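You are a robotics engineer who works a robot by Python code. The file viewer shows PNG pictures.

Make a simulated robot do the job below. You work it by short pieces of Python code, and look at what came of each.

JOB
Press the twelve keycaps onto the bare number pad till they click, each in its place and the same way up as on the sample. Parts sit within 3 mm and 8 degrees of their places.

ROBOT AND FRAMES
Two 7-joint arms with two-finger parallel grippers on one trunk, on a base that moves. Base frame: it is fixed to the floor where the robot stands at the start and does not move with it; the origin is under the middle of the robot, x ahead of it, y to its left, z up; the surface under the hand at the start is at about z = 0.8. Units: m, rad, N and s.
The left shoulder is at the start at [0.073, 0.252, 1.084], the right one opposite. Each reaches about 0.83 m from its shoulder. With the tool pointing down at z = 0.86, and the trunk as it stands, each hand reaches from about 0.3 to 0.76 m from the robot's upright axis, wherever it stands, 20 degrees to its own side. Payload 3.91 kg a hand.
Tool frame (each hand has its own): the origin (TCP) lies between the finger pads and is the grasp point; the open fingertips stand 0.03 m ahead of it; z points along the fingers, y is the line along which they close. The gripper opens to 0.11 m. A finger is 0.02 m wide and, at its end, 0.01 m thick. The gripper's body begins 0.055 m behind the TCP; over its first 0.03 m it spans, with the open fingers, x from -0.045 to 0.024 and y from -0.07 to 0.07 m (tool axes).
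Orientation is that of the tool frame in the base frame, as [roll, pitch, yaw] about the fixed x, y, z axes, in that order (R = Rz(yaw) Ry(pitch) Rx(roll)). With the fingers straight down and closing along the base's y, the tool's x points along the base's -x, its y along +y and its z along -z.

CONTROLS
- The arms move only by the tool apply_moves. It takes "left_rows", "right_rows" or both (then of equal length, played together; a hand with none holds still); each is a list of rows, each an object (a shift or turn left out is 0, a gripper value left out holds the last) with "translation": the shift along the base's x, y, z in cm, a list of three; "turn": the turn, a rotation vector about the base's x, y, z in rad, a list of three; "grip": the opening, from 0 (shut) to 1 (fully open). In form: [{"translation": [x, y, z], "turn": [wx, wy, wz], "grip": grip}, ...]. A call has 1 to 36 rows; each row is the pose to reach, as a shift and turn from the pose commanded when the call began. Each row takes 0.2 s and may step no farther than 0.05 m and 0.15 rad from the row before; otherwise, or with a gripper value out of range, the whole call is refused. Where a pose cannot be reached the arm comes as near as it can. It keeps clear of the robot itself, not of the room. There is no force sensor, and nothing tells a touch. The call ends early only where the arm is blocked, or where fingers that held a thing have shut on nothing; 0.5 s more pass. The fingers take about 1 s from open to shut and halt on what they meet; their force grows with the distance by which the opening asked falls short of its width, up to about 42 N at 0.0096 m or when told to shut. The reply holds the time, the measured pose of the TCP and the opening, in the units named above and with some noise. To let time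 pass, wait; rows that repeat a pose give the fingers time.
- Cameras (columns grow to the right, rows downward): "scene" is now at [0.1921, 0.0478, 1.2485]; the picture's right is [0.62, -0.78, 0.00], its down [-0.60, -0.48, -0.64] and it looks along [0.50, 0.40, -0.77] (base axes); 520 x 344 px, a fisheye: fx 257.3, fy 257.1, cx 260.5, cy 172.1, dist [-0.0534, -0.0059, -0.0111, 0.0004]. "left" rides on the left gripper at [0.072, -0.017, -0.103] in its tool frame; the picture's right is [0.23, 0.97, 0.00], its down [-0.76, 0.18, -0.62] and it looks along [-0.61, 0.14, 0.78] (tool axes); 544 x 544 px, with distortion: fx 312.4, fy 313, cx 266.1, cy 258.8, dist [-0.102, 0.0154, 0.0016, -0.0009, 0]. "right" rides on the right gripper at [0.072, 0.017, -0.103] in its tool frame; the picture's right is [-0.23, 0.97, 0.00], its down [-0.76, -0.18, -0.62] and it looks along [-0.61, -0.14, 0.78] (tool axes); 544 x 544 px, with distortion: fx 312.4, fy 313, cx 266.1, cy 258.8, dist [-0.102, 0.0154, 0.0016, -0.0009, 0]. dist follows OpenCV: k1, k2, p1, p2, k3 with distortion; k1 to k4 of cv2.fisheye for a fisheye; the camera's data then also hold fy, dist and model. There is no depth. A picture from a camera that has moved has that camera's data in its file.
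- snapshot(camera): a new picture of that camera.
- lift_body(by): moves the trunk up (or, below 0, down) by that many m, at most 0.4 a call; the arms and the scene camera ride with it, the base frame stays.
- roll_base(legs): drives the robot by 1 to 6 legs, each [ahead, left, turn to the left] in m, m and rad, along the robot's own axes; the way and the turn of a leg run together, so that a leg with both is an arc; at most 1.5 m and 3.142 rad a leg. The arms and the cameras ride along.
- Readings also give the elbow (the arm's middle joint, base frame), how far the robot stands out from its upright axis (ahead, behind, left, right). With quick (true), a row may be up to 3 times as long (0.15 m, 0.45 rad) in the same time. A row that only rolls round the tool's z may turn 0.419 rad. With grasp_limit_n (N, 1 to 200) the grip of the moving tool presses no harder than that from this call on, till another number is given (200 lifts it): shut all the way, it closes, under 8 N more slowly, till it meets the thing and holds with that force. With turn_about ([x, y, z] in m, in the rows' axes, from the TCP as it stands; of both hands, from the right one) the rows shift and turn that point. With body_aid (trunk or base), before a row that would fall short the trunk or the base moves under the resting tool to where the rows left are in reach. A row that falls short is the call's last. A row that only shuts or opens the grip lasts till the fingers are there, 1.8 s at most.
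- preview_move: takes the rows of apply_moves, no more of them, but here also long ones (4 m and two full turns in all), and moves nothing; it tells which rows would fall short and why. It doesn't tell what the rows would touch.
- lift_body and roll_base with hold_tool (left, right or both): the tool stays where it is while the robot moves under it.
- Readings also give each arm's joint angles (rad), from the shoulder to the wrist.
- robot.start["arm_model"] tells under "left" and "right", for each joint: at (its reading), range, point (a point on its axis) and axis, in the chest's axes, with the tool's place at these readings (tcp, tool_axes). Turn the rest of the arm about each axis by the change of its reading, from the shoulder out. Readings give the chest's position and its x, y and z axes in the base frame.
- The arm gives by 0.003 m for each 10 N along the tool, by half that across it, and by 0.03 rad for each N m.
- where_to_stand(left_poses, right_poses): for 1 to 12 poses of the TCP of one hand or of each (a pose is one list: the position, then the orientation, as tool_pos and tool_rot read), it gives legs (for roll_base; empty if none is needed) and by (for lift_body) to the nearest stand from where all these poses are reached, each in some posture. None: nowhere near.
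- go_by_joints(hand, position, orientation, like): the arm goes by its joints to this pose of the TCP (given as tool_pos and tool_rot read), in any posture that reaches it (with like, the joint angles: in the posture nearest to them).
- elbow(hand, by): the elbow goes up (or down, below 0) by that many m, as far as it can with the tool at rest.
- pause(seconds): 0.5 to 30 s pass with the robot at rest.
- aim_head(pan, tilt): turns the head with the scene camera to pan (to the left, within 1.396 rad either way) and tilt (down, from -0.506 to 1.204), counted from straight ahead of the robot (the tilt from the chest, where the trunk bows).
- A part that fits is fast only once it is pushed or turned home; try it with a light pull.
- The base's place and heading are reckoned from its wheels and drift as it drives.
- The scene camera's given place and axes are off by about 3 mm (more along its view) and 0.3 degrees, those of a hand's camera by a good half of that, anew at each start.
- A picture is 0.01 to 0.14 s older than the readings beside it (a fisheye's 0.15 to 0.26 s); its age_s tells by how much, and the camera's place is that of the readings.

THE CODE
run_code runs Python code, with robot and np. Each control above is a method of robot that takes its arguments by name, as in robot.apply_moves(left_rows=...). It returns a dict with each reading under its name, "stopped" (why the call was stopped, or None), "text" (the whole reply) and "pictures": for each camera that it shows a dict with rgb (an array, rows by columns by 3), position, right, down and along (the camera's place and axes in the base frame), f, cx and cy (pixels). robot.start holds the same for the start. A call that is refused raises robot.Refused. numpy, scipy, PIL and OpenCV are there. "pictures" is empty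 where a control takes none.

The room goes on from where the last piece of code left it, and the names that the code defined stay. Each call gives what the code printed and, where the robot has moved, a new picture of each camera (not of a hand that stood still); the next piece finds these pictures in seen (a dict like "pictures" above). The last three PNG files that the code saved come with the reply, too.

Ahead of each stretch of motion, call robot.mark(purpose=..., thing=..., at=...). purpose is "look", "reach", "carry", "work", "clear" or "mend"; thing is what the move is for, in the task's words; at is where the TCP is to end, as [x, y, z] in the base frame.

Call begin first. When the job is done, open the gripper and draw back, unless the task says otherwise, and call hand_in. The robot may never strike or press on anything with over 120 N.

Request:
begin()

```text
The code runs in /workdir/runs/start0.
time_s: 0.0
left_tool_pos: [0.3601, 0.4162, 1.0792]
left_tool_rot: [-3.14, 0.001, 3.14]
left_gripper_width: 0.11
left_joint angles: [0.6, 1.939, 0.316, 2.068, 2.079, -1.705, 0.581]
left_elbow: [0.0923, 0.5585, 1.2135]
right_tool_pos: [0.4969, 0.0309, 1.0578]
right_tool_rot: [-3.141, 0.002, -3.141]
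right_gripper_width: 0.1101
right_joint angles: [2.239, 0.058, -1.236, 1.367, -1.508, 1.93, -1.799]
right_elbow: [0.4035, -0.2428, 1.1346]
trunk travel left (down, up): [-0.348, 0.166]
robot x, y, heading: [-0.0028, 0.0047, -0.001]
stands out: [0.543, 0.307, 0.637, 0.318]
chest position: [0.0561, -0.0, 1.0949]
chest axes: [[0.8583, 0.0, -0.5131], [0.0, 1.0, 0.0], [0.5131, 0.0, 0.8583]]
head pan, tilt: [0.675, 0.883]
at 0 s; pictures: scene, right, left
```

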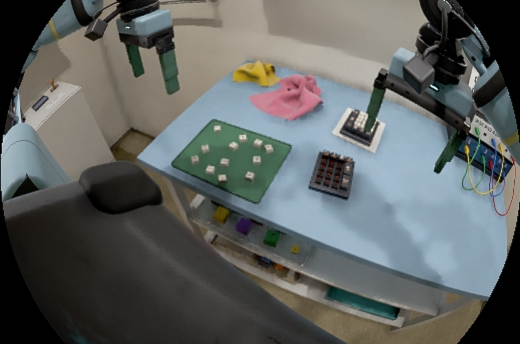

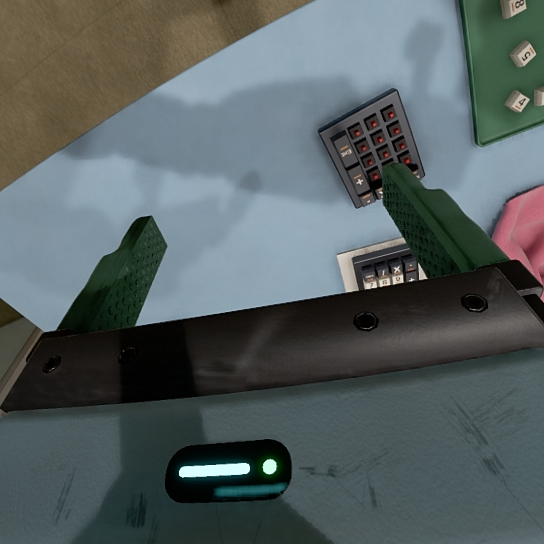

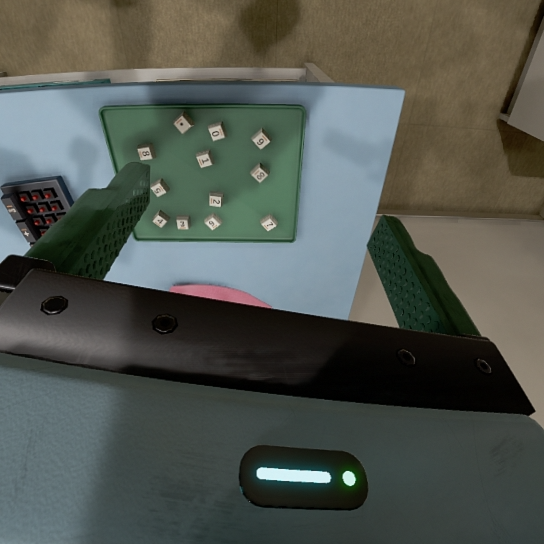

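```python
import cv2, json
from PIL import Image
S=robot.start
print(S.keys())
print(S['text'])
for k,p in S['pictures'].items():
    print(k,{a:(b if a!='rgb' else b.shape) for a,b in p.items()})
print(json.dumps(S['arm_model'],default=str)[:4000])
def zoom(p,box,s,name):
    im=p['rgb'] if isinstance(p,dict) else p
    x0,y0,x1,y1=box
    c=cv2.resize(im[y0:y1,x0:x1],None,fx=s,fy=s,interpolation=cv2.INTER_CUBIC)
    Image.fromarray(c).save(name)
zoom(S['pictures']['scene'],(150,80,400,220),5,'a.png')
zoom(S['pictures']['left'],(90,90,320,260),5,'b.png')
zoom(S['pictures']['right'],(300,60,460,300),5,'c.png')
```

```text
dict_keys(['stopped', 'text', 'time_s', 'left_tool_pos', 'left_tool_rot', 'left_gripper_width', 'left_joint angles', 'left_elbow', 'right_tool_pos', 'right_tool_rot', 'right_gripper_width', 'right_joint angles', 'right_elbow', 'trunk travel left (down, up)', 'robot x, y, heading', 'stands out', 'chest position', 'chest axes', 'head pan, tilt', 'pictures', 'arm_model'])
time_s: 0.0
left_tool_pos: [0.3601, 0.4162, 1.0792]
left_tool_rot: [-3.14, 0.001, 3.14]
left_gripper_width: 0.11
left_joint angles: [0.6, 1.939, 0.316, 2.068, 2.079, -1.705, 0.581]
left_elbow: [0.0923, 0.5585, 1.2135]
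right_tool_pos: [0.4969, 0.0309, 1.0578]
right_tool_rot: [-3.141, 0.002, -3.141]
right_gripper_width: 0.1101
right_joint angles: [2.239, 0.058, -1.236, 1.367, -1.508, 1.93, -1.799]
right_elbow: [0.4035, -0.2428, 1.1346]
trunk travel left (down, up): [-0.348, 0.166]
robot x, y, heading: [-0.0028, 0.0047, -0.001]
stands out: [0.543, 0.307, 0.637, 0.318]
chest position: [0.0561, -0.0, 1.0949]
chest axes: [[0.8583, 0.0, -0.5131], [0.0, 1.0, 0.0], [0.5131, 0.0, 0.8583]]
head pan, tilt: [0.675, 0.883]
scene {'position': array([0.1921, 0.0478, 1.2485]), 'right': array([ 0.625 , -0.7806,  0.    ]), 'down': array([-0.6028, -0.4826, -0.6354]), 'along': array([ 0.496 ,  0.3971, -0.7722]), 'f': 257.3, 'cx': 260.5, 'cy': 172.1, 'fy': 257.1, 'dist': array([-0.0534, -0.0059, -0.0111,  0.0004]), 'model': 'fisheye', 'age_s': 0.218, 'rgb': (344, 520, 3)}
right {'position': array([0.4244, 0.0463, 1.1593]), 'right': array([ 0.2291,  0.9734, -0.0013]), 'down': array([ 0.7611, -0.1783,  0.6236]), 'along': array([ 0.6067, -0.1439, -0.7818]), 'f': 312.4, 'cx': 266.1, 'cy': 258.8, 'fy': 313.0, 'dist': array([-0.102 ,  0.0154,  0.0016, -0.0009,  0.    ]), 'model': 'radial', 'age_s': 0.022, 'rgb': (544, 544, 3)}
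left {'position': array([0.2895, 0.3992, 1.1834]), 'right': array([-2.276e-01,  9.737e-01, -6.000e-04]), 'down': array([0.762 , 0.1785, 0.6225]), 'along': array([ 0.6063,  0.1412, -0.7826]), 'f': 312.4, 'cx': 266.1, 'cy': 258.8, 'fy': 313.0, 'dist': array([-0.102 ,  0.0154,  0.0016, -0.0009,  0.    ]), 'model': 'radial', 'age_s': 0.051, 'rgb': (544, 544, 3)}
{"left": {"at": [0.5997, 1.93889, 0.31556, 2.06874, 2.07834, -1.70449, 0.5805], "range": [[-1.15192, 2.96706], [-0.40143, 2.56563], [-2.56563, 2.56563], [0.03491, 2.51327], [-2.86234, 2.86234], [-2.00713, 2.00713], [-3.00197, 3.00197]], "point": [[0.02, 0.182, 0.0], [0.02, 0.252, 0.0], [-0.0003, 0.3451, 0.0297], [-0.029, 0.5591, 0.1221], [0.0378, 0.5287, 0.1941], [0.1721, 0.4151, 0.3068], [0.2003, 0.4151, 0.2596]], "axis": [[0.0, -1.0, 0.0], [0.8255, 0.0, 0.5644], [0.2031, -0.933, -0.2971], [0.7568, 0.3421, -0.557], [-0.6429, 0.5438, -0.5395], [-0.4712, -0.836, -0.2812], [-0.5129, 0.0003, 0.8585]], "slides": [false, false, false, false, false, false, false], "tcp": [0.2695, 0.415, 0.1437], "tool_axes": [[-0.8585, 0.0004, -0.5129], [0.0005, 1.0, -0.0001], [0.5129, -0.0003, -0.8585]]}, "right": {"at": [2.23961, 0.05794, -1.23587, 1.36677, -1.50831, 1.93068, -1.79978], "range": [[-1.15192, 2.96706], [-0.40143, 2.56563], [-2.56563, 2.56563], [0.03491, 2.51327], [-2.86234, 2.86234], [-2.00713, 2.00713], [-3.00197, 3.00197]], "point": [[0.02, -0.182, 0.0], [0.02, -0.252, 0.0], [0.0982, -0.2578, 0.0618], [0.2758, -0.243, 0.2148], [0.2999, -0.1608, 0.2716], [0.3002, 0.0296, 0.3575], [0.3284, 0.0296, 0.3103]], "axis": [[0.0, -1.0, 0.0], [0.6201, 0.0, -0.7845], [0.7832, -0.0579, 0.6191], [-0.6006, -0.3281, 0.7291], [0.0011, 0.9116, 0.4111], [-0.8355, 0.2267, -0.5006], [0.5139, -0.0001, -0.8578]], "slides": [false, false, false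, false, false, false, false], "tcp": [0.3978, 0.0296, 0.1945], "tool_axes": [[-0.8578, -0.0002, -0.5139], [-0.0001, 1.0, -0.0001], [0.5139, -0.0001, -0.8578]]}}
at 0 s; pictures: a.png, b.png, c.png
```

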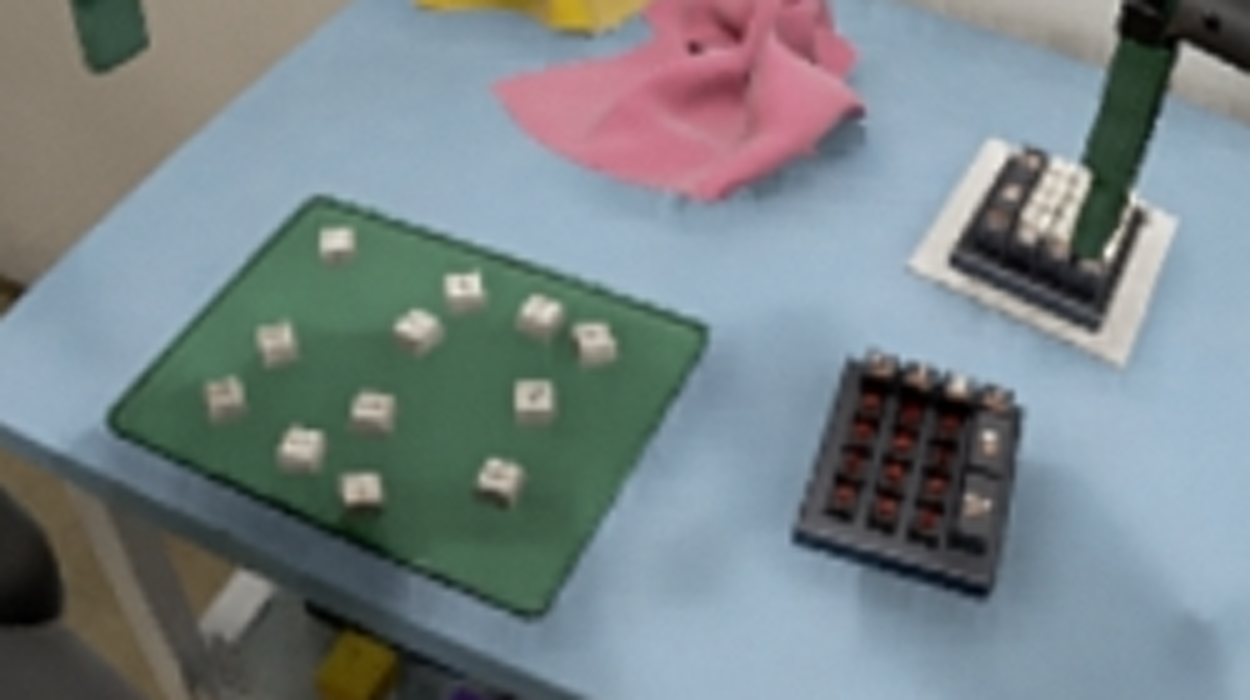

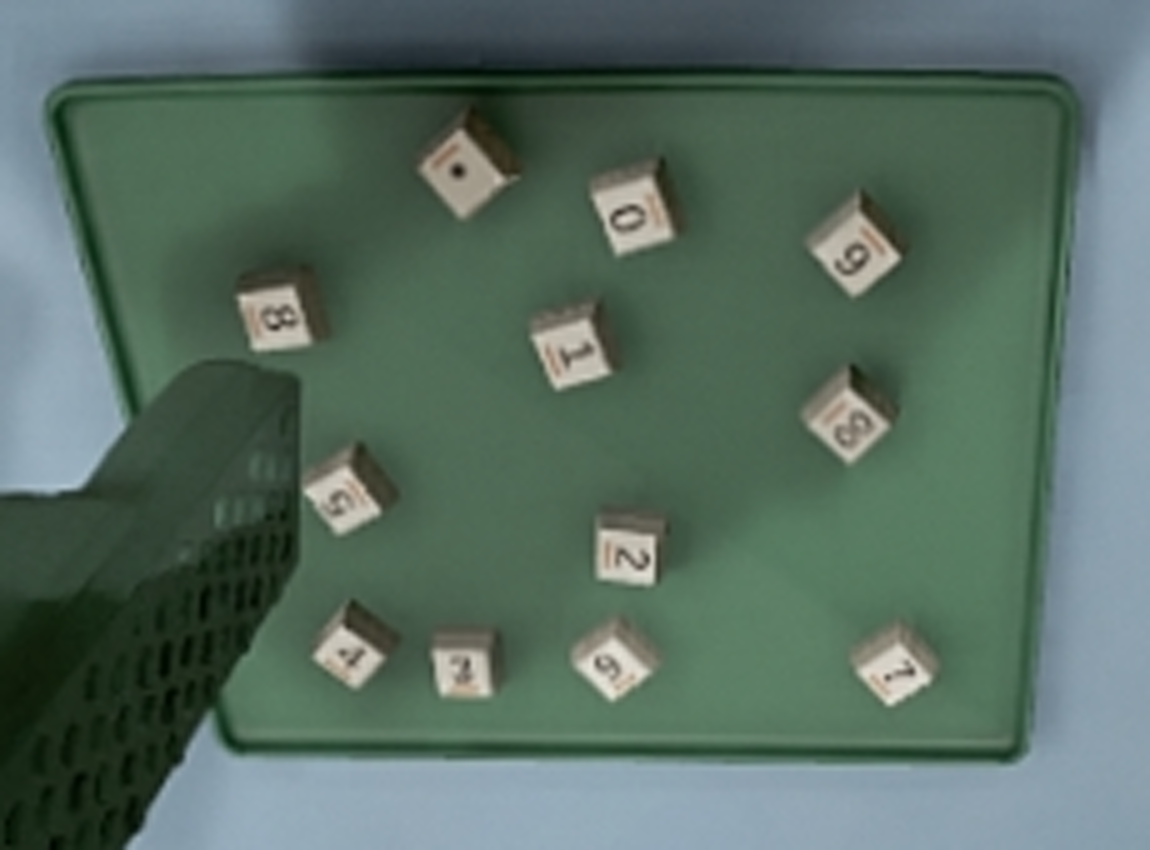

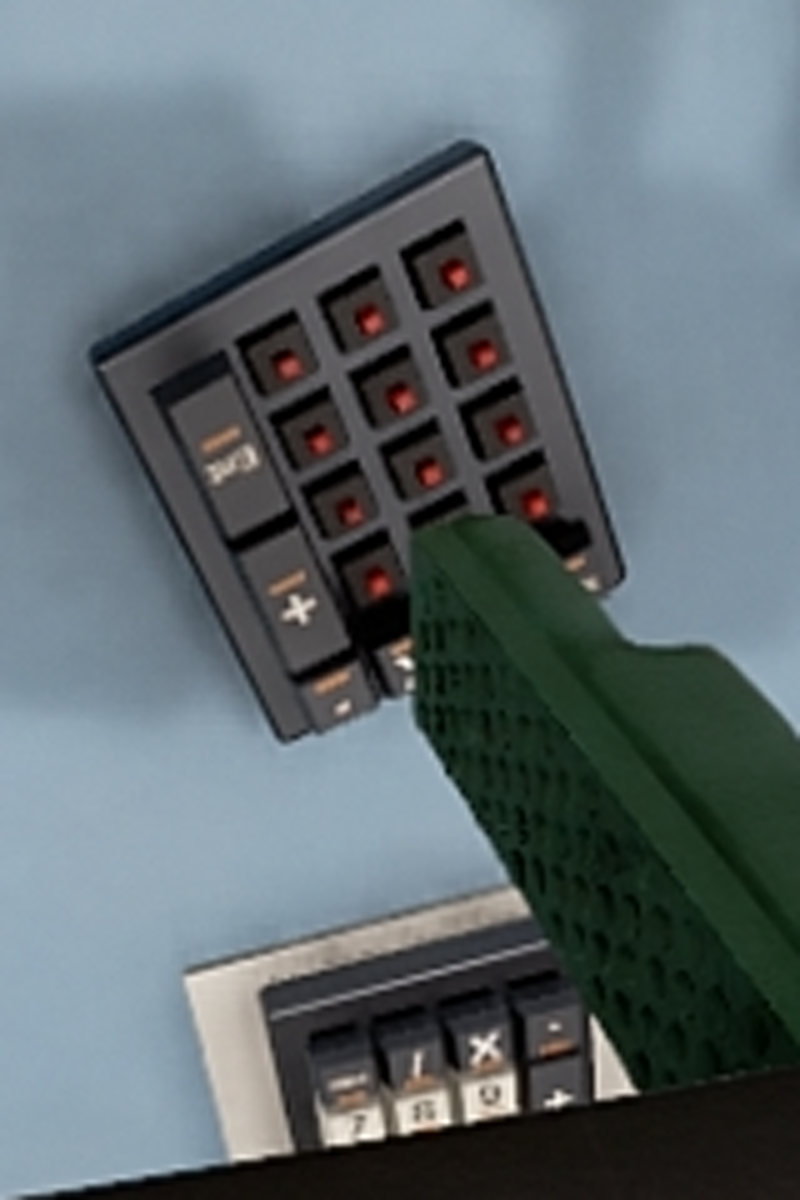

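```python
from scipy.spatial.transform import Rotation as Rot
from scipy.optimize import least_squares
def KD(p):
    return np.array([[p['f'],0,p['cx']],[0,p['fy'],p['cy']],[0,0,1.]]),np.array(p['dist'],float)
def Rc(p):
    R=np.array([p['right'],p['down'],p['along']],float)
    u,s,vt=np.linalg.svd(R); return u@vt
def proj(p,P):
    P=np.asarray(P,float); sh=P.shape[:-1]
    X=(P.reshape(-1,3)-p['position'])@Rc(p).T
    x=X[:,0]/X[:,2]; y=X[:,1]/X[:,2]; d=p['dist']
    if p['model']=='fisheye':
        r=np.hypot(x,y)+1e-12; t=np.arctan(r)
        td=t*(1+d[0]*t**2+d[1]*t**4+d[2]*t**6+d[3]*t**8)
        xd=x*td/r; yd=y*td/r
    else:
        r2=x*x+y*y; k=1+d[0]*r2+d[1]*r2**2+d[4]*r2**3
        xd=x*k+2*d[2]*x*y+d[3]*(r2+2*x*x); yd=y*k+d[2]*(r2+2*y*y)+2*d[3]*x*y
    return np.stack([p['f']*xd+p['cx'],p['fy']*yd+p['cy']],-1).reshape(*sh,2)
def ray(p,uv):
    K,D=KD(p); uv=np.asarray(uv,float).reshape(-1,1,2)
    if p['model']=='fisheye': n=cv2.fisheye.undistortPoints(uv,K,D)
    else: n=cv2.undistortPointsIter(uv,K,D,None,None,(3,50,1e-10))
    n=n.reshape(-1,2); v=np.c_[n,np.ones(len(n))]@Rc(p)
    return v/np.linalg.norm(v,axis=1)[:,None]
def onz(p,uv,z):
    v=ray(p,uv); t=(z-p['position'][2])/v[:,2]
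    return p['position']+v*t[:,None]
def tri(obs):
    A=np.zeros((3,3));b=np.zeros(3)
    for p,uv in obs:
        v=ray(p,uv)[0];M=np.eye(3)-np.outer(v,v);A+=M;b+=M@p['position']
    X=np.linalg.solve(A,b)
    return X,[np.round(proj(p,X)-uv,2) for p,uv in obs]
def ortho(p,cx,cy,z,half,res,ang=0):
    # picture up = direction ang, left = ang+90
    n=int(2*half/res); g=(np.arange(n)-(n-1)/2)*res
    U,V=np.meshgrid(g,g); a=-V; b=-U
    P=np.stack([cx+a*np.cos(ang)-b*np.sin(ang),cy+a*np.sin(ang)+b*np.cos(ang),np.full_like(a,z)],-1)
    uv=proj(p,P).astype(np.float32)
    return cv2.remap(p['rgb'],uv[...,0],uv[...,1],cv2.INTER_CUBIC)
def avgsnap(cam,n=6):
    ps=[robot.snapshot(camera=cam)['pictures'][cam] for i in range(n)]
    q=dict(ps[-1]); q['rgb']=np.mean([a['rgb'].astype(float) for a in ps],0).round().astype(np.uint8)
    for k in ['position','right','down','along']: q[k]=np.mean([a[k] for a in ps],0)
    q['sd']=np.std([a['position'] for a in ps],0)
    return q
P0={c:avgsnap(c) for c in ['scene','left','right']}
for c in P0: print(c,P0[c]['position'],P0[c]['sd'])
def zp(box,s,u,v): return (box[0]+(u+.5)/s-.5, box[1]+(v+.5)/s-.5)
bs=(150,80);bl=(90,90);br=(300,60)
for n,a,b in [('.',(362,487),(457,174)),('0',(301,444),(634,215)),('6',(224,391),(855,255)),('7',(337,240),(892,672)),('8',(499,474),(274,318)),('3',(541,309),(462,671))]:
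    print(n,tri([(P0['scene'],zp(bs,5,*a)),(P0['left'],zp(bl,5,*b))]))
for n,a,b in [('s1',(843,495),(457,272)),('s3',(927,520),(290,365)),('s10',(870,404),(535,503))]:
    print(n,tri([(P0['scene'],zp(bs,5,*a)),(P0['right'],zp(br,5,*b))]))
print('table corner',tri([(P0['scene'],(137,157)),(P0['left'],(404,90))]))
Image.fromarray(ortho(P0['scene'],0.5,0.25,0.81,0.35,0.0007)).save('a.png')
Image.fromarray(ortho(P0['left'],0.5,0.25,0.81,0.35,0.0007)).save('b.png')
Image.fromarray(ortho(P0['right'],0.5,0.25,0.81,0.35,0.0007)).save('c.png')
```

```text
scene [0.1921 0.0478 1.2485] [2.77555756e-17 0.00000000e+00 0.00000000e+00]
left [0.2895 0.3992 1.1834] [5.55111512e-17 0.00000000e+00 0.00000000e+00]
right [0.4244 0.0463 1.1593] [5.55111512e-17 0.00000000e+00 0.00000000e+00]
. (array([0.4058484 , 0.32609441, 0.81679434]), [array([-0.29,  0.26]), array([-0.26,  0.72])])
0 (array([0.40745693, 0.3669057 , 0.81402098]), [array([-0.28,  0.25]), array([-0.27,  0.7 ])])
6 (array([0.40543434, 0.41883113, 0.81562898]), [array([-0.5 ,  0.41]), array([-0.54,  1.22])])
7 (array([0.5164347 , 0.45429863, 0.81395114]), [array([-0.31,  0.36]), array([-0.3 ,  0.84])])
8 (array([0.44913796, 0.28477844, 0.8162101 ]), [array([-0.17,  0.18]), array([-0.14,  0.42])])
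3 (array([0.54229954, 0.33700868, 0.81390234]), [array([-0.12,  0.17]), array([-0.11,  0.35])])
s1 (array([0.52934543, 0.15737266, 0.82089889]), [array([0.66, 0.73]), array([2.1 , 0.04])])
s3 (array([0.54208985, 0.12120012, 0.81976191]), [array([0.65, 0.6 ]), array([ 1.84, -0.09])])
s10 (array([0.58589949, 0.17537978, 0.81818765]), [array([0.5 , 0.62]), array([1.67, 0.19])])
table corner (array([0.31421882, 0.5641654 , 0.80106346]), [array([-0.99,  0.43]), array([-1.84,  2.29])])
at 0 s; pictures: a.png, b.png, c.png
```

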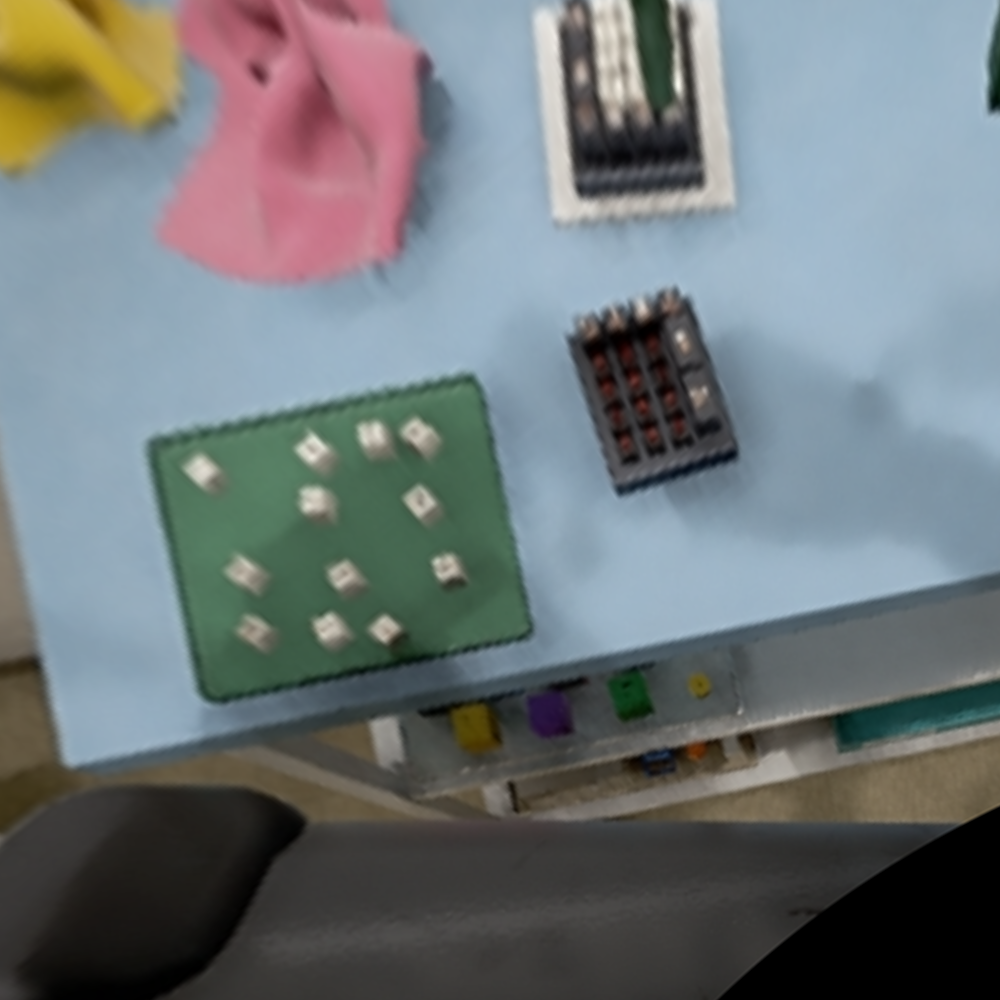

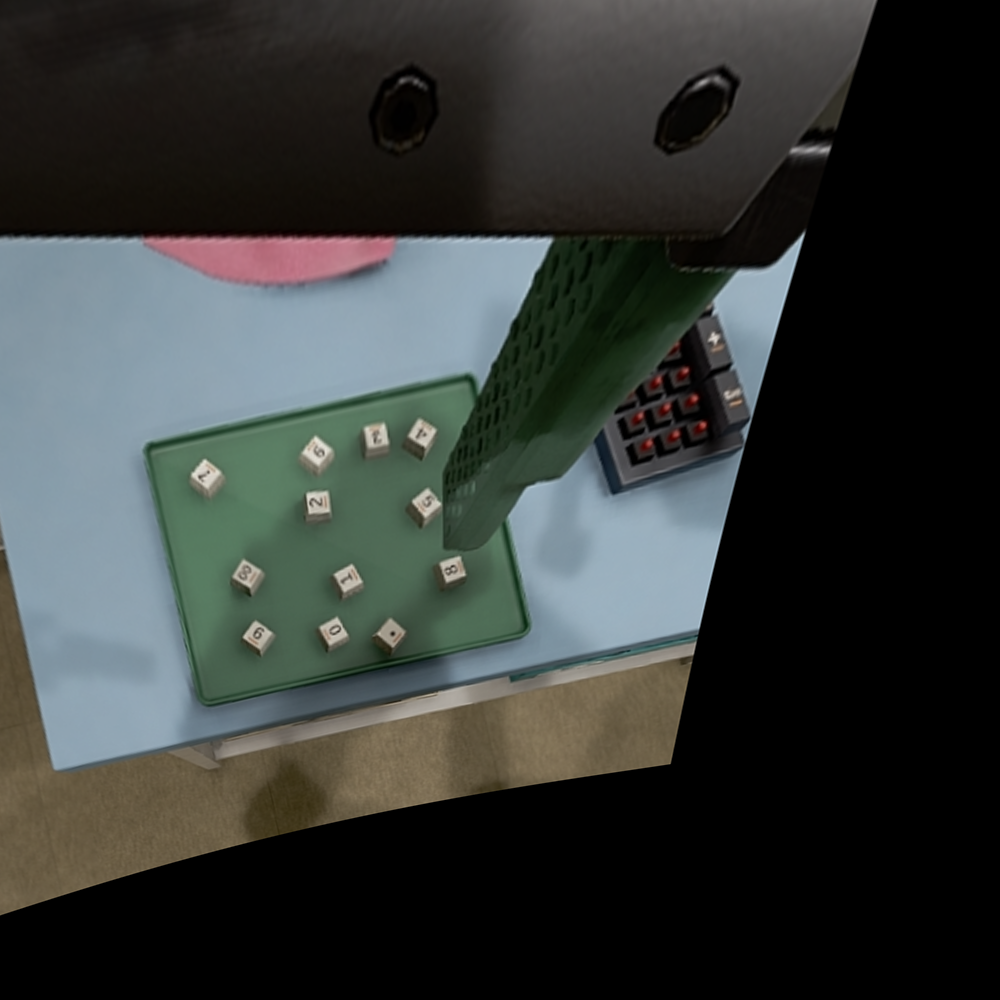

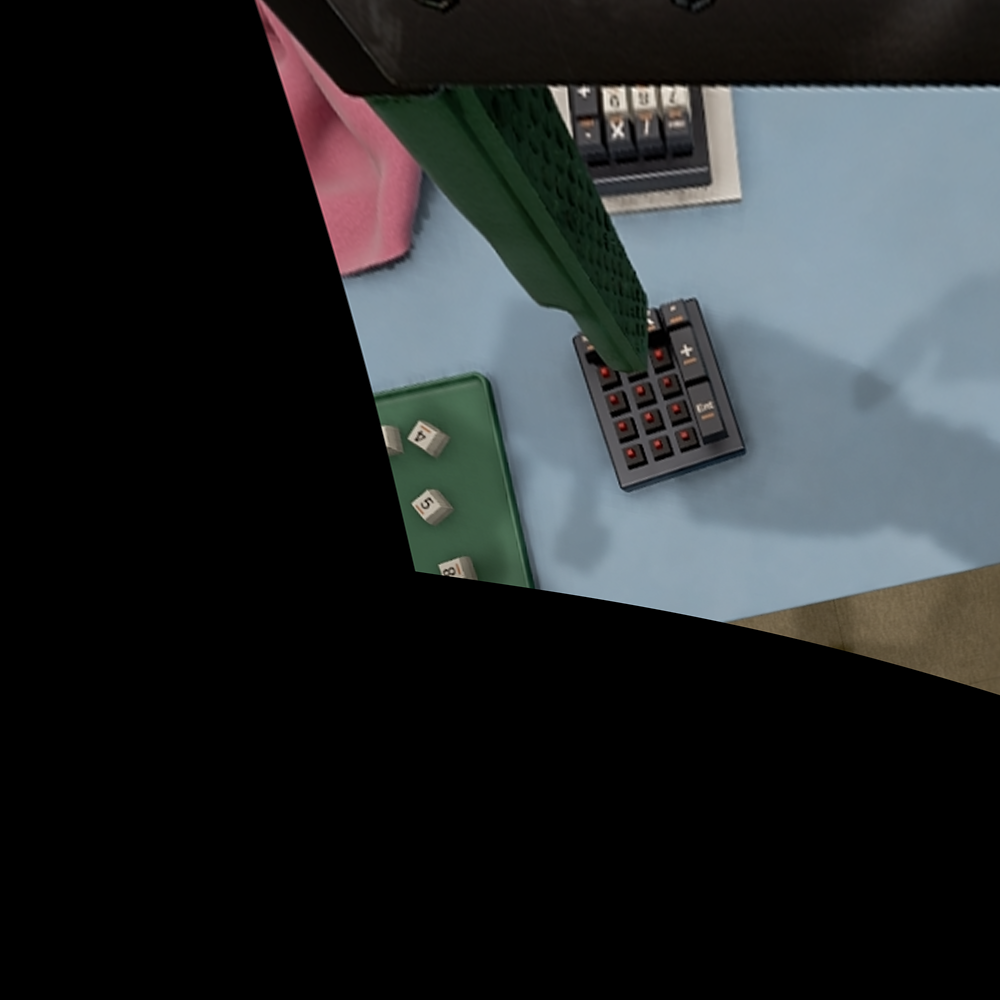

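```python
R0=Rot.from_matrix(np.diag([-1.,1,-1]))
def Rz(a): return Rot.from_rotvec([0,0,a])
def Ry(a): return Rot.from_rotvec([0,a,0])
def Rx(a): return Rot.from_rotvec([a,0,0])
rad=np.radians; deg=np.degrees
np.set_printoptions(precision=4,suppress=True,linewidth=160)
MT={}
for h in ['left','right']:
    Rt=Rot.from_euler('xyz',S[h+'_tool_rot']); p=S['pictures'][h]
    MT[h]=(Rt.inv().apply(p['position']-np.array(S[h+'_tool_pos'])),Rc(p)@Rt.as_matrix())
    print(h,MT[h])
def vcam(h,pos,R):
    q=dict(S['pictures'][h]); q['position']=np.array(pos)+R.apply(MT[h][0])
    M=MT[h][1]@R.as_matrix().T; q['right'],q['down'],q['along']=M; return q
CMD={h:[np.array(S[h+'_tool_pos']),R0,1.0] for h in ['left','right']}
def row(h,pos,R,g=None):
    d={'translation':list(map(float,(np.array(pos)-CMD[h][0])*100)),'turn':list(map(float,(R*CMD[h][1].inv()).as_rotvec()))}
    if g is not None: d['grip']=float(g)
    return d
samp=np.array([[0.72,0.11,0.83],[0.72,0.2,0.83],[0.83,0.115,0.83],[0.83,0.205,0.83]])
padc=np.array([[0.505,0.167,0.81],[0.53,0.083,0.81],[0.61,0.2,0.83],[0.635,0.115,0.83]])
for pos,R in [((0.66,0.10,0.955),Rz(rad(25))*Ry(rad(-20))*R0),((0.68,0.11,0.955),Rz(rad(25))*Ry(rad(-24))*R0)]:
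    q=vcam('right',pos,R); print(q['position'],proj(q,samp).round(),proj(q,padc).round())
    print(robot.preview_move(right_rows=[row('right',pos,R)])['text'])
r=robot.snapshot(camera='left'); print(r['text'])
r2=robot.snapshot(camera='left'); print(np.abs(r['pictures']['left']['rgb'].astype(int)-r2['pictures']['left']['rgb']).mean())
Image.fromarray(ortho(P0['left'],0.47,0.365,0.815,0.11,0.0002)).save('b.png')
```

```text
left (array([ 0.0705, -0.0173, -0.1042]), array([[ 0.2292,  0.9734, -0.0012],
       [-0.7623,  0.1787, -0.622 ],
       [-0.6053,  0.1434,  0.783 ]]))
right (array([ 0.0723,  0.0154, -0.1017]), array([[-0.2297,  0.9733,  0.0012],
       [-0.7623, -0.1791, -0.6219],
       [-0.6051, -0.1438,  0.7831]]))
[0.5604 0.0705 1.0258] [[252. 159.]
 [355. 172.]
 [238. 240.]
 [317. 245.]] [[ 558. -422.]
 [ 270. -312.]
 [ 431.   40.]
 [ 286.   49.]]
every row is in reach
[0.5762 0.0786 1.0185] [[240. 124.]
 [353. 139.]
 [228. 216.]
 [312. 220.]] [[ 1640. -3338.]
 [  215. -1823.]
 [  441.   -17.]
 [  276.    -8.]]
right hand would fall short: row 1 (row 1: the arm would meet the robot's body; short by 0.006 m and 0.017 rad; no clear posture reaches the last pose from here; it does with the base 0.1 m ahead and 0.0 to the left; it does with the tool turned by [0.227, -0.105, 0.07] rad about the base axes; with body_aid the robot looks for a place from which the rows are in reach)
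taken
1.0612947844579008
at 0 s; pictures: scene, b.png
```

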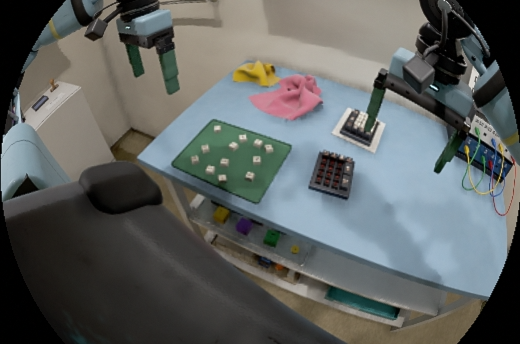

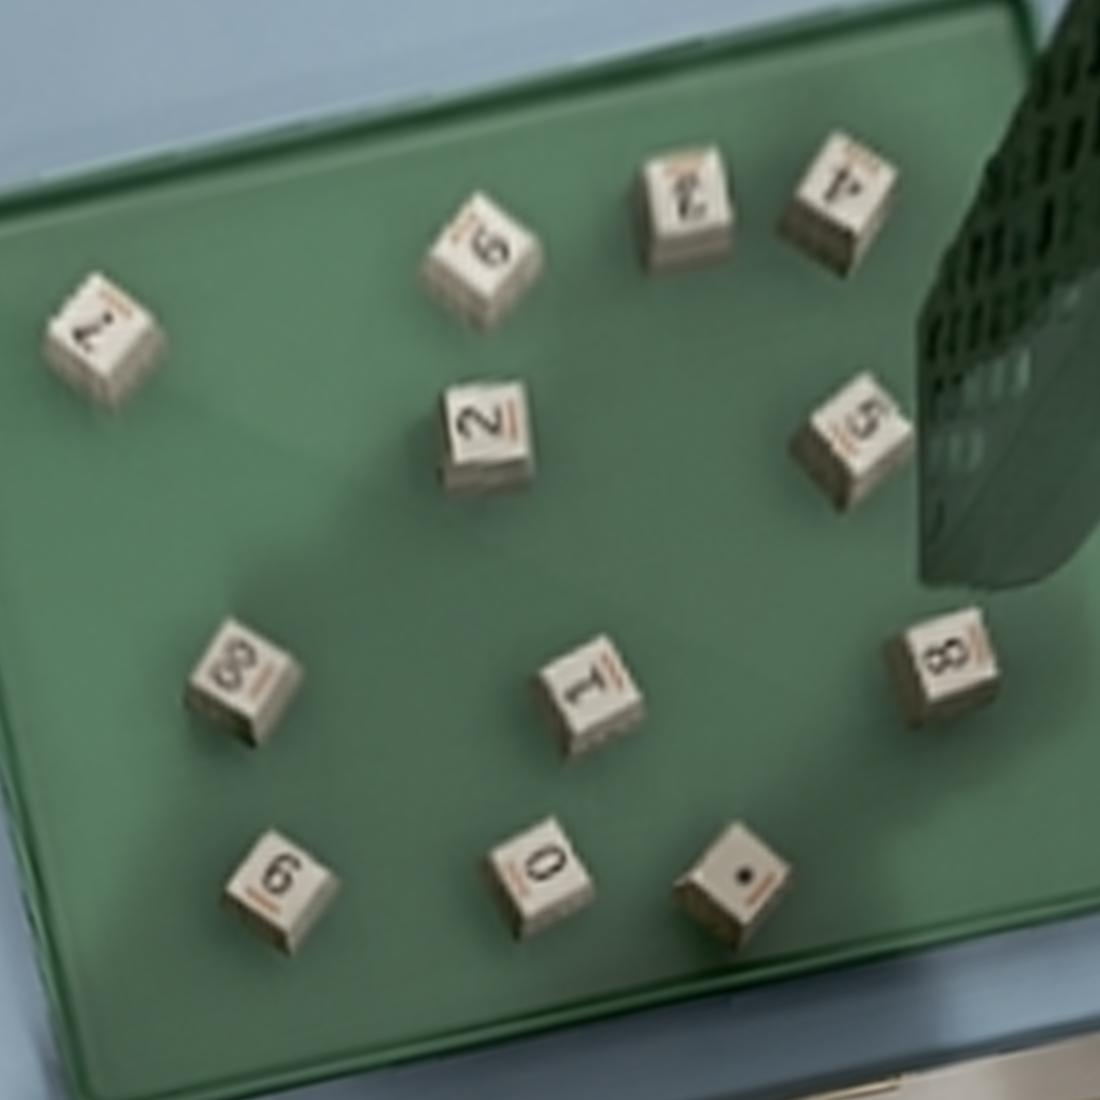

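```python
from scipy.spatial.transform import Slerp
LOG=[]
def ease(t): return 0.5*t+0.5*(3*t*t-2*t**3)
def seg(a,b,dp=0.035,dr=0.115,nmin=1):
    p0,Ra,g0=a; p1,Rb,g1=b; p0=np.array(p0,float);p1=np.array(p1,float)
    rv=(Rb*Ra.inv()).as_rotvec()
    n=max(nmin,int(np.ceil(max(np.linalg.norm(p1-p0)/dp,np.linalg.norm(rv)/dr))))
    out=[]
    for i in range(1,n+1):
        s=ease(i/n); out.append([p0+(p1-p0)*s,Rot.from_rotvec(rv*s)*Ra,g0+(g1-g0)*s])
    return out
def play(left=None,right=None,**kw):
    paths={k:v for k,v in (('left',left),('right',right)) if v}
    n=max(len(v) for v in paths.values())
    args={}
    for h,v in paths.items():
        v=v+[v[-1]]*(n-len(v)); args[h+'_rows']=[row(h,*w) for w in v]
    r=robot.apply_moves(**args,**kw)
    for h,v in paths.items():
        CMD[h]=[np.array(v[-1][0],float),v[-1][1],v[-1][2]]
        m=np.array(r[h+'_tool_pos']); Rm=Rot.from_euler('xyz',r[h+'_tool_rot'])
        s=f"{h} t={r['time_s']} cmd {CMD[h][0]} meas-cmd mm {((m-CMD[h][0])*1e3).round(1)} rot deg {deg((Rm*CMD[h][1].inv()).as_rotvec()).round(2)} w {r[h+'_gripper_width']}"
        if h in r['pictures']:
            p=r['pictures'][h]; q=vcam(h,CMD[h][0],CMD[h][1])
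            s+=f" | cam-cmd {((p['position']-q['position'])*1e3).round(1)} {deg(Rot.from_matrix(Rc(p).T@Rc(q)).as_rotvec()).round(2)}"
        print(s)
        LOG.append((h,list(CMD[h]),r))
    if r['stopped']: print('STOPPED',r['stopped'],r['text'])
    return r
tgt=[np.array((0.648,0.095,0.95)),Rz(rad(25))*Ry(rad(-16))*R0,1.0]
q=vcam('right',*tgt[:2]); print(proj(q,samp).round(),proj(q,padc).round())
path=seg(CMD['right'],tgt)
t=robot.preview_move(right_rows=[row('right',*w) for w in path])['text']; print(t)
if t.startswith('every'):
    robot.mark(purpose='look',thing='the sample',at=list(tgt[0]))
    r=play(right=path); print(r['text'])
    PS=avgsnap('right'); PSc=avgsnap('scene')
    Image.fromarray(ortho(PS,0.775,0.157,0.83,0.08,0.00016,rad(185))).save('a.png')
    zoom(PS,(200,130,400,300),6,'b.png')
    zoom(PS,(250,0,480,120),5,'c.png')
```

```text
[[258. 187.]
 [358. 200.]
 [244. 264.]
 [321. 269.]] [[ 484. -201.]
 [ 280. -174.]
 [ 429.   78.]
 [ 292.   86.]]
every row is in reach
right t=1.7 cmd [0.648 0.095 0.95 ] meas-cmd mm [-0.9 -3.  -1.9] rot deg [-0.01 -0.18  0.16] w 0.1101
time_s: 1.7
left_tool_pos: [0.3601, 0.4162, 1.0792]
left_tool_rot: [-3.14, 0.001, 3.14]
left_gripper_width: 0.11
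left_joint angles: [0.599, 1.939, 0.316, 2.068, 2.079, -1.703, 0.581]
left_elbow: [0.0923, 0.5585, 1.2135]
right_tool_pos: [0.6471, 0.092, 0.9481]
right_tool_rot: [-3.14, 0.282, -2.702]
right_gripper_width: 0.1101
right_joint angles: [2.168, -0.201, -1.499, 0.724, -1.709, 1.408, -2.649]
right_elbow: [0.3914, -0.1558, 1.1078]
right joints allow a turn about the tool's z of: [5.76, -0.349]
trunk travel left (down, up): [-0.348, 0.166]
robot x, y, heading: [-0.0028, 0.0047, -0.001]
stands out: [0.691, 0.307, 0.637, 0.317]
chest position: [0.0561, -0.0, 1.0951]
chest axes: [[0.8584, 0.0, -0.5129], [0.0, 1.0, 0.0], [0.5129, 0.0, 0.8584]]
head pan, tilt: [0.675, 0.883]
at 2 s; pictures: scene, right, a.png, b.png, c.png
```

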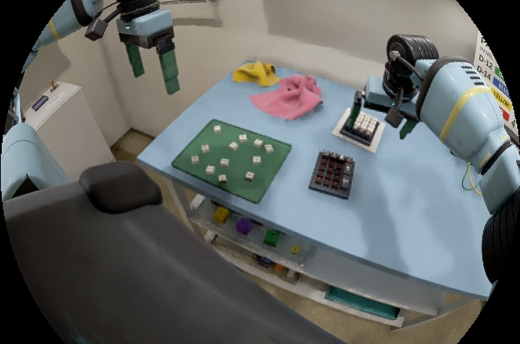

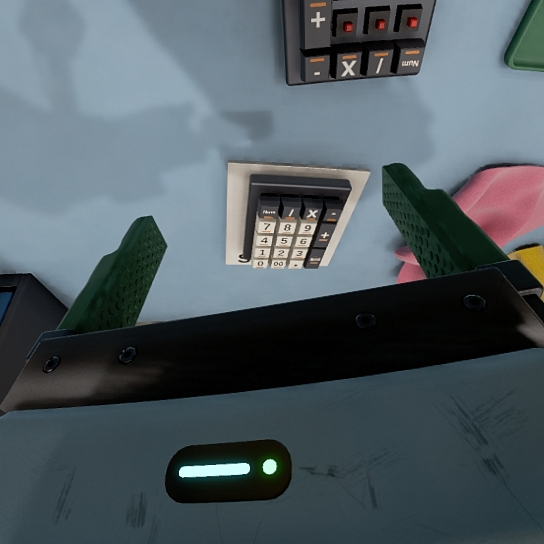

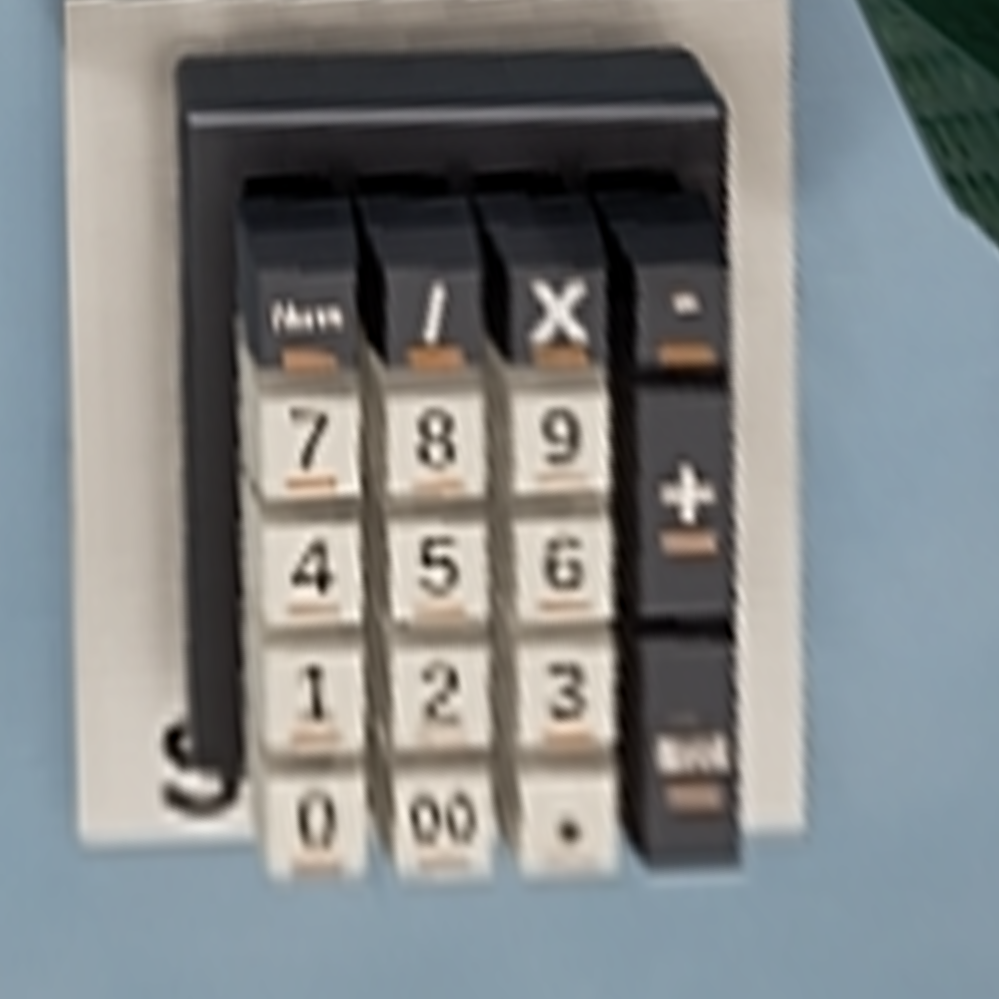

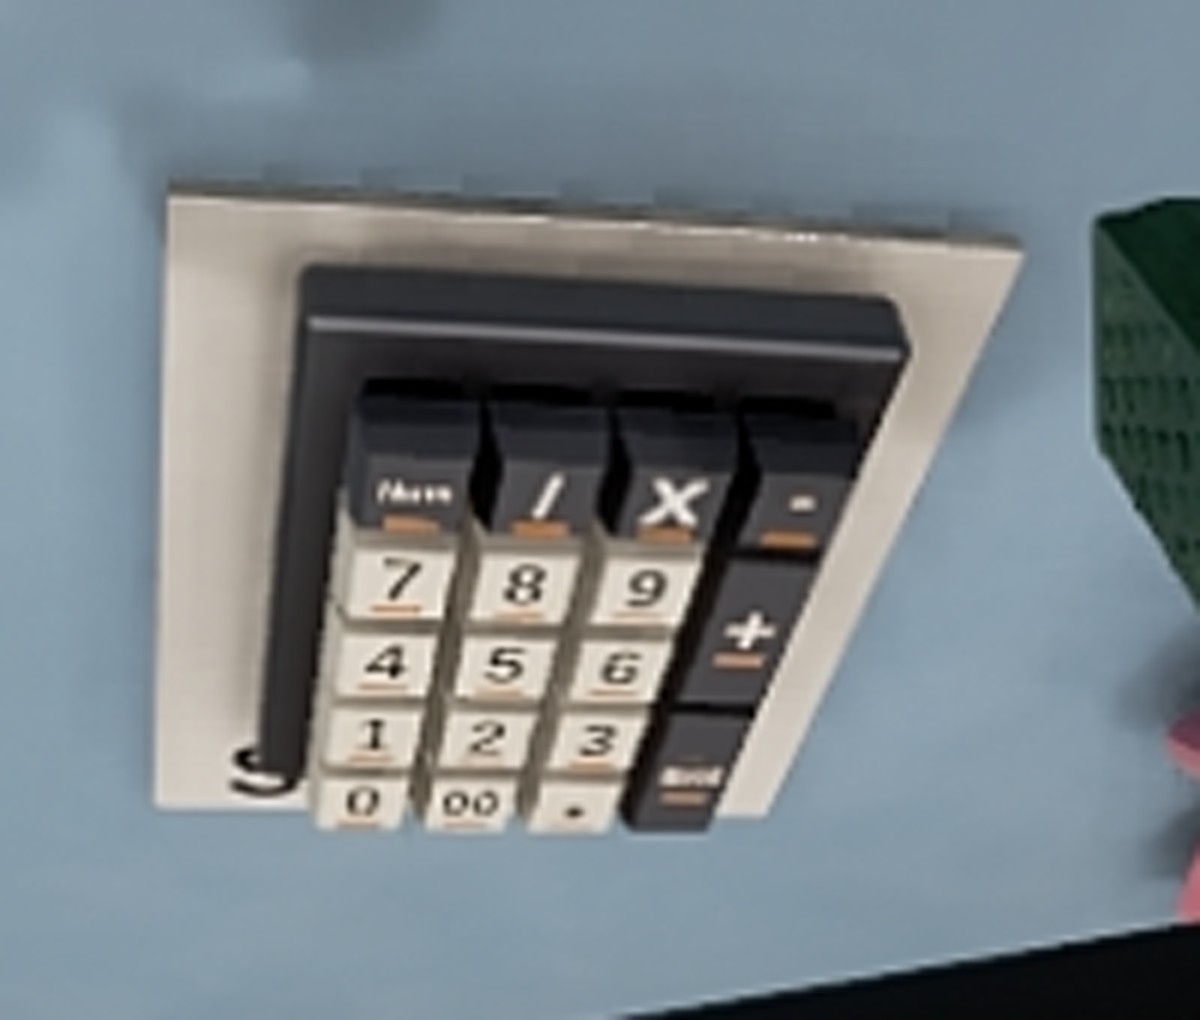

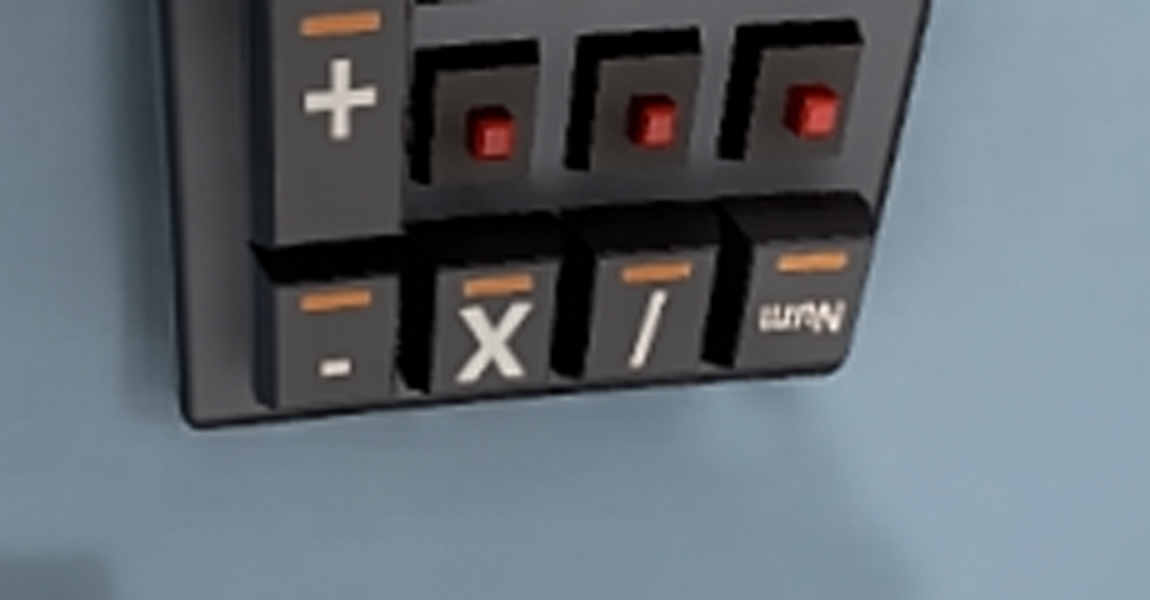

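```python
def Y(a): return Rz(rad(a))*R0
def prev_yaw(pos,yaw):
    n=max(2,int(abs(yaw)/20)+1,8)
    rows=[{'translation':list((np.array(pos)-CMD['left'][0])*100*i/n),'turn':[0,0,rad(yaw)*i/n]} for i in range(1,n+1)]
    return robot.preview_move(left_rows=rows)['text'][:150]
for y in [108,18,-72,-162]:
    print('pad',y,prev_yaw((0.565,0.148,0.86),y))
for nm,pos,ys in [('7',(0.516,0.454,0.84),[142,52,-38]),('6',(0.53,0.38,0.84),[135,-225,-135]),('3',(0.542,0.337,0.84),[96,-174]),('0',(0.407,0.367,0.84),[-153,117]),('5',(0.495,0.30,0.84),[-142,128]),('8',(0.449,0.285,0.84),[103,-77]),('.',(0.406,0.326,0.84),[-43,-133]),('1',(0.44,0.357,0.84),[117]),('4',(0.544,0.305,0.84),[147])]:
    for y in ys: print(nm,y,prev_yaw(pos,y))
def lookpose(h,target,dist,head,elev,uv):
    d=np.array([np.cos(rad(head))*np.cos(rad(elev)),np.sin(rad(head))*np.cos(rad(elev)),-np.sin(rad(elev))])
    c=np.array(target)-dist*d
    def mk(x):
        R=Rz(x[0])*Ry(x[1])*R0; return c-R.apply(MT[h][0]),R
    s=least_squares(lambda x:proj(vcam(h,*mk(x)),target)-uv,[rad(head),-0.5])
    return mk(s.x),deg(s.x)
for head in [60,70,85]:
    (pos,R),a=lookpose('right',(0.565,0.148,0.828),0.28,head,26,np.array([272,185]))
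    print(head,pos,a,'tips',pos+R.apply([0,0.06,0.03]),pos+R.apply([0,-0.06,0.03]),'wrist',pos+R.apply([0,0,-0.19]))
    path=seg(CMD['right'],[pos,R,1.0])
    print(robot.preview_move(right_rows=[row('right',*w) for w in path])['text'])
```

```text
pad 108 left hand would fall short: row 8 (row 8: joint 2 at its end (1 is at the shoulder); short by 0.023 m and 0.105 rad; the last pose is in reach with th
pad 18 left hand would fall short: row 8 (row 8: joint 2 at its end (1 is at the shoulder); short by 0.023 m and 0.017 rad; the last pose is in reach with th
pad -72 left hand would fall short: row 8 (row 8: joint 2 at its end (1 is at the shoulder); short by 0.023 m and 0.07 rad; the last pose is in reach with the
pad -162 left hand would fall short: row 9 (row 9: joint 2 at its end (1 is at the shoulder); short by 0.025 m and 0.175 rad; the last pose is in reach with th
7 142 every row is in reach
7 52 every row is in reach
7 -38 every row is in reach
6 135 every row is in reach
6 -225 left hand would fall short: row 12 (row 12: joint 7 at its end (1 is at the shoulder); short by 0.023 m and 0.297 rad; another posture of the arm reac
6 -135 every row is in reach
3 96 every row is in reach
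3 -174 every row is in reach
0 -153 every row is in reach
0 117 every row is in reach
5 -142 every row is in reach
5 128 every row is in reach
8 103 every row is in reach
8 -77 every row is in reach
. -43 every row is in reach
. -133 every row is in reach
1 117 every row is in reach
4 147 left hand would fall short: row 8 (row 8: joint 2, 7 at its end (1 is at the shoulder); short by 0.016 m and 0.122 rad; another posture of the arm rea
60 [0.5037 0.0327 0.9176] [ 65.1349 -39.1891] tips [0.4572 0.0751 0.8944] [0.5661 0.0247 0.8944] wrist [ 0.4532 -0.0762  1.0649]
every row is in reach
70 [0.5246 0.0238 0.9176] [ 75.1349 -39.1891] tips [0.4715 0.0575 0.8944] [0.5875 0.0267 0.8944] wrist [ 0.4938 -0.0922  1.0649]
right hand would fall short: row 8, 9 (row 8: joint 7 at its end (1 is at the shoulder); short by 0.01 m and 0.07 rad; another posture of the arm reaches the last pose; with body_aid the robot looks for a place from which the rows are in reach)
85 [0.5582 0.0176 0.9176] [ 90.1349 -39.1891] tips [0.4981 0.0364 0.8944] [0.6181 0.0367 0.8944] wrist [ 0.5584 -0.1025  1.0649]
right hand would fall short: row 6, 7, 8, 9, 10, 11 (row 6: joint 7 at its end (1 is at the shoulder); short by 0.007 m and 0.07 rad; another posture of the arm reaches the last pose; with body_aid the robot looks for a place from which the rows are in reach)
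at 2 s; pictures: scene
```

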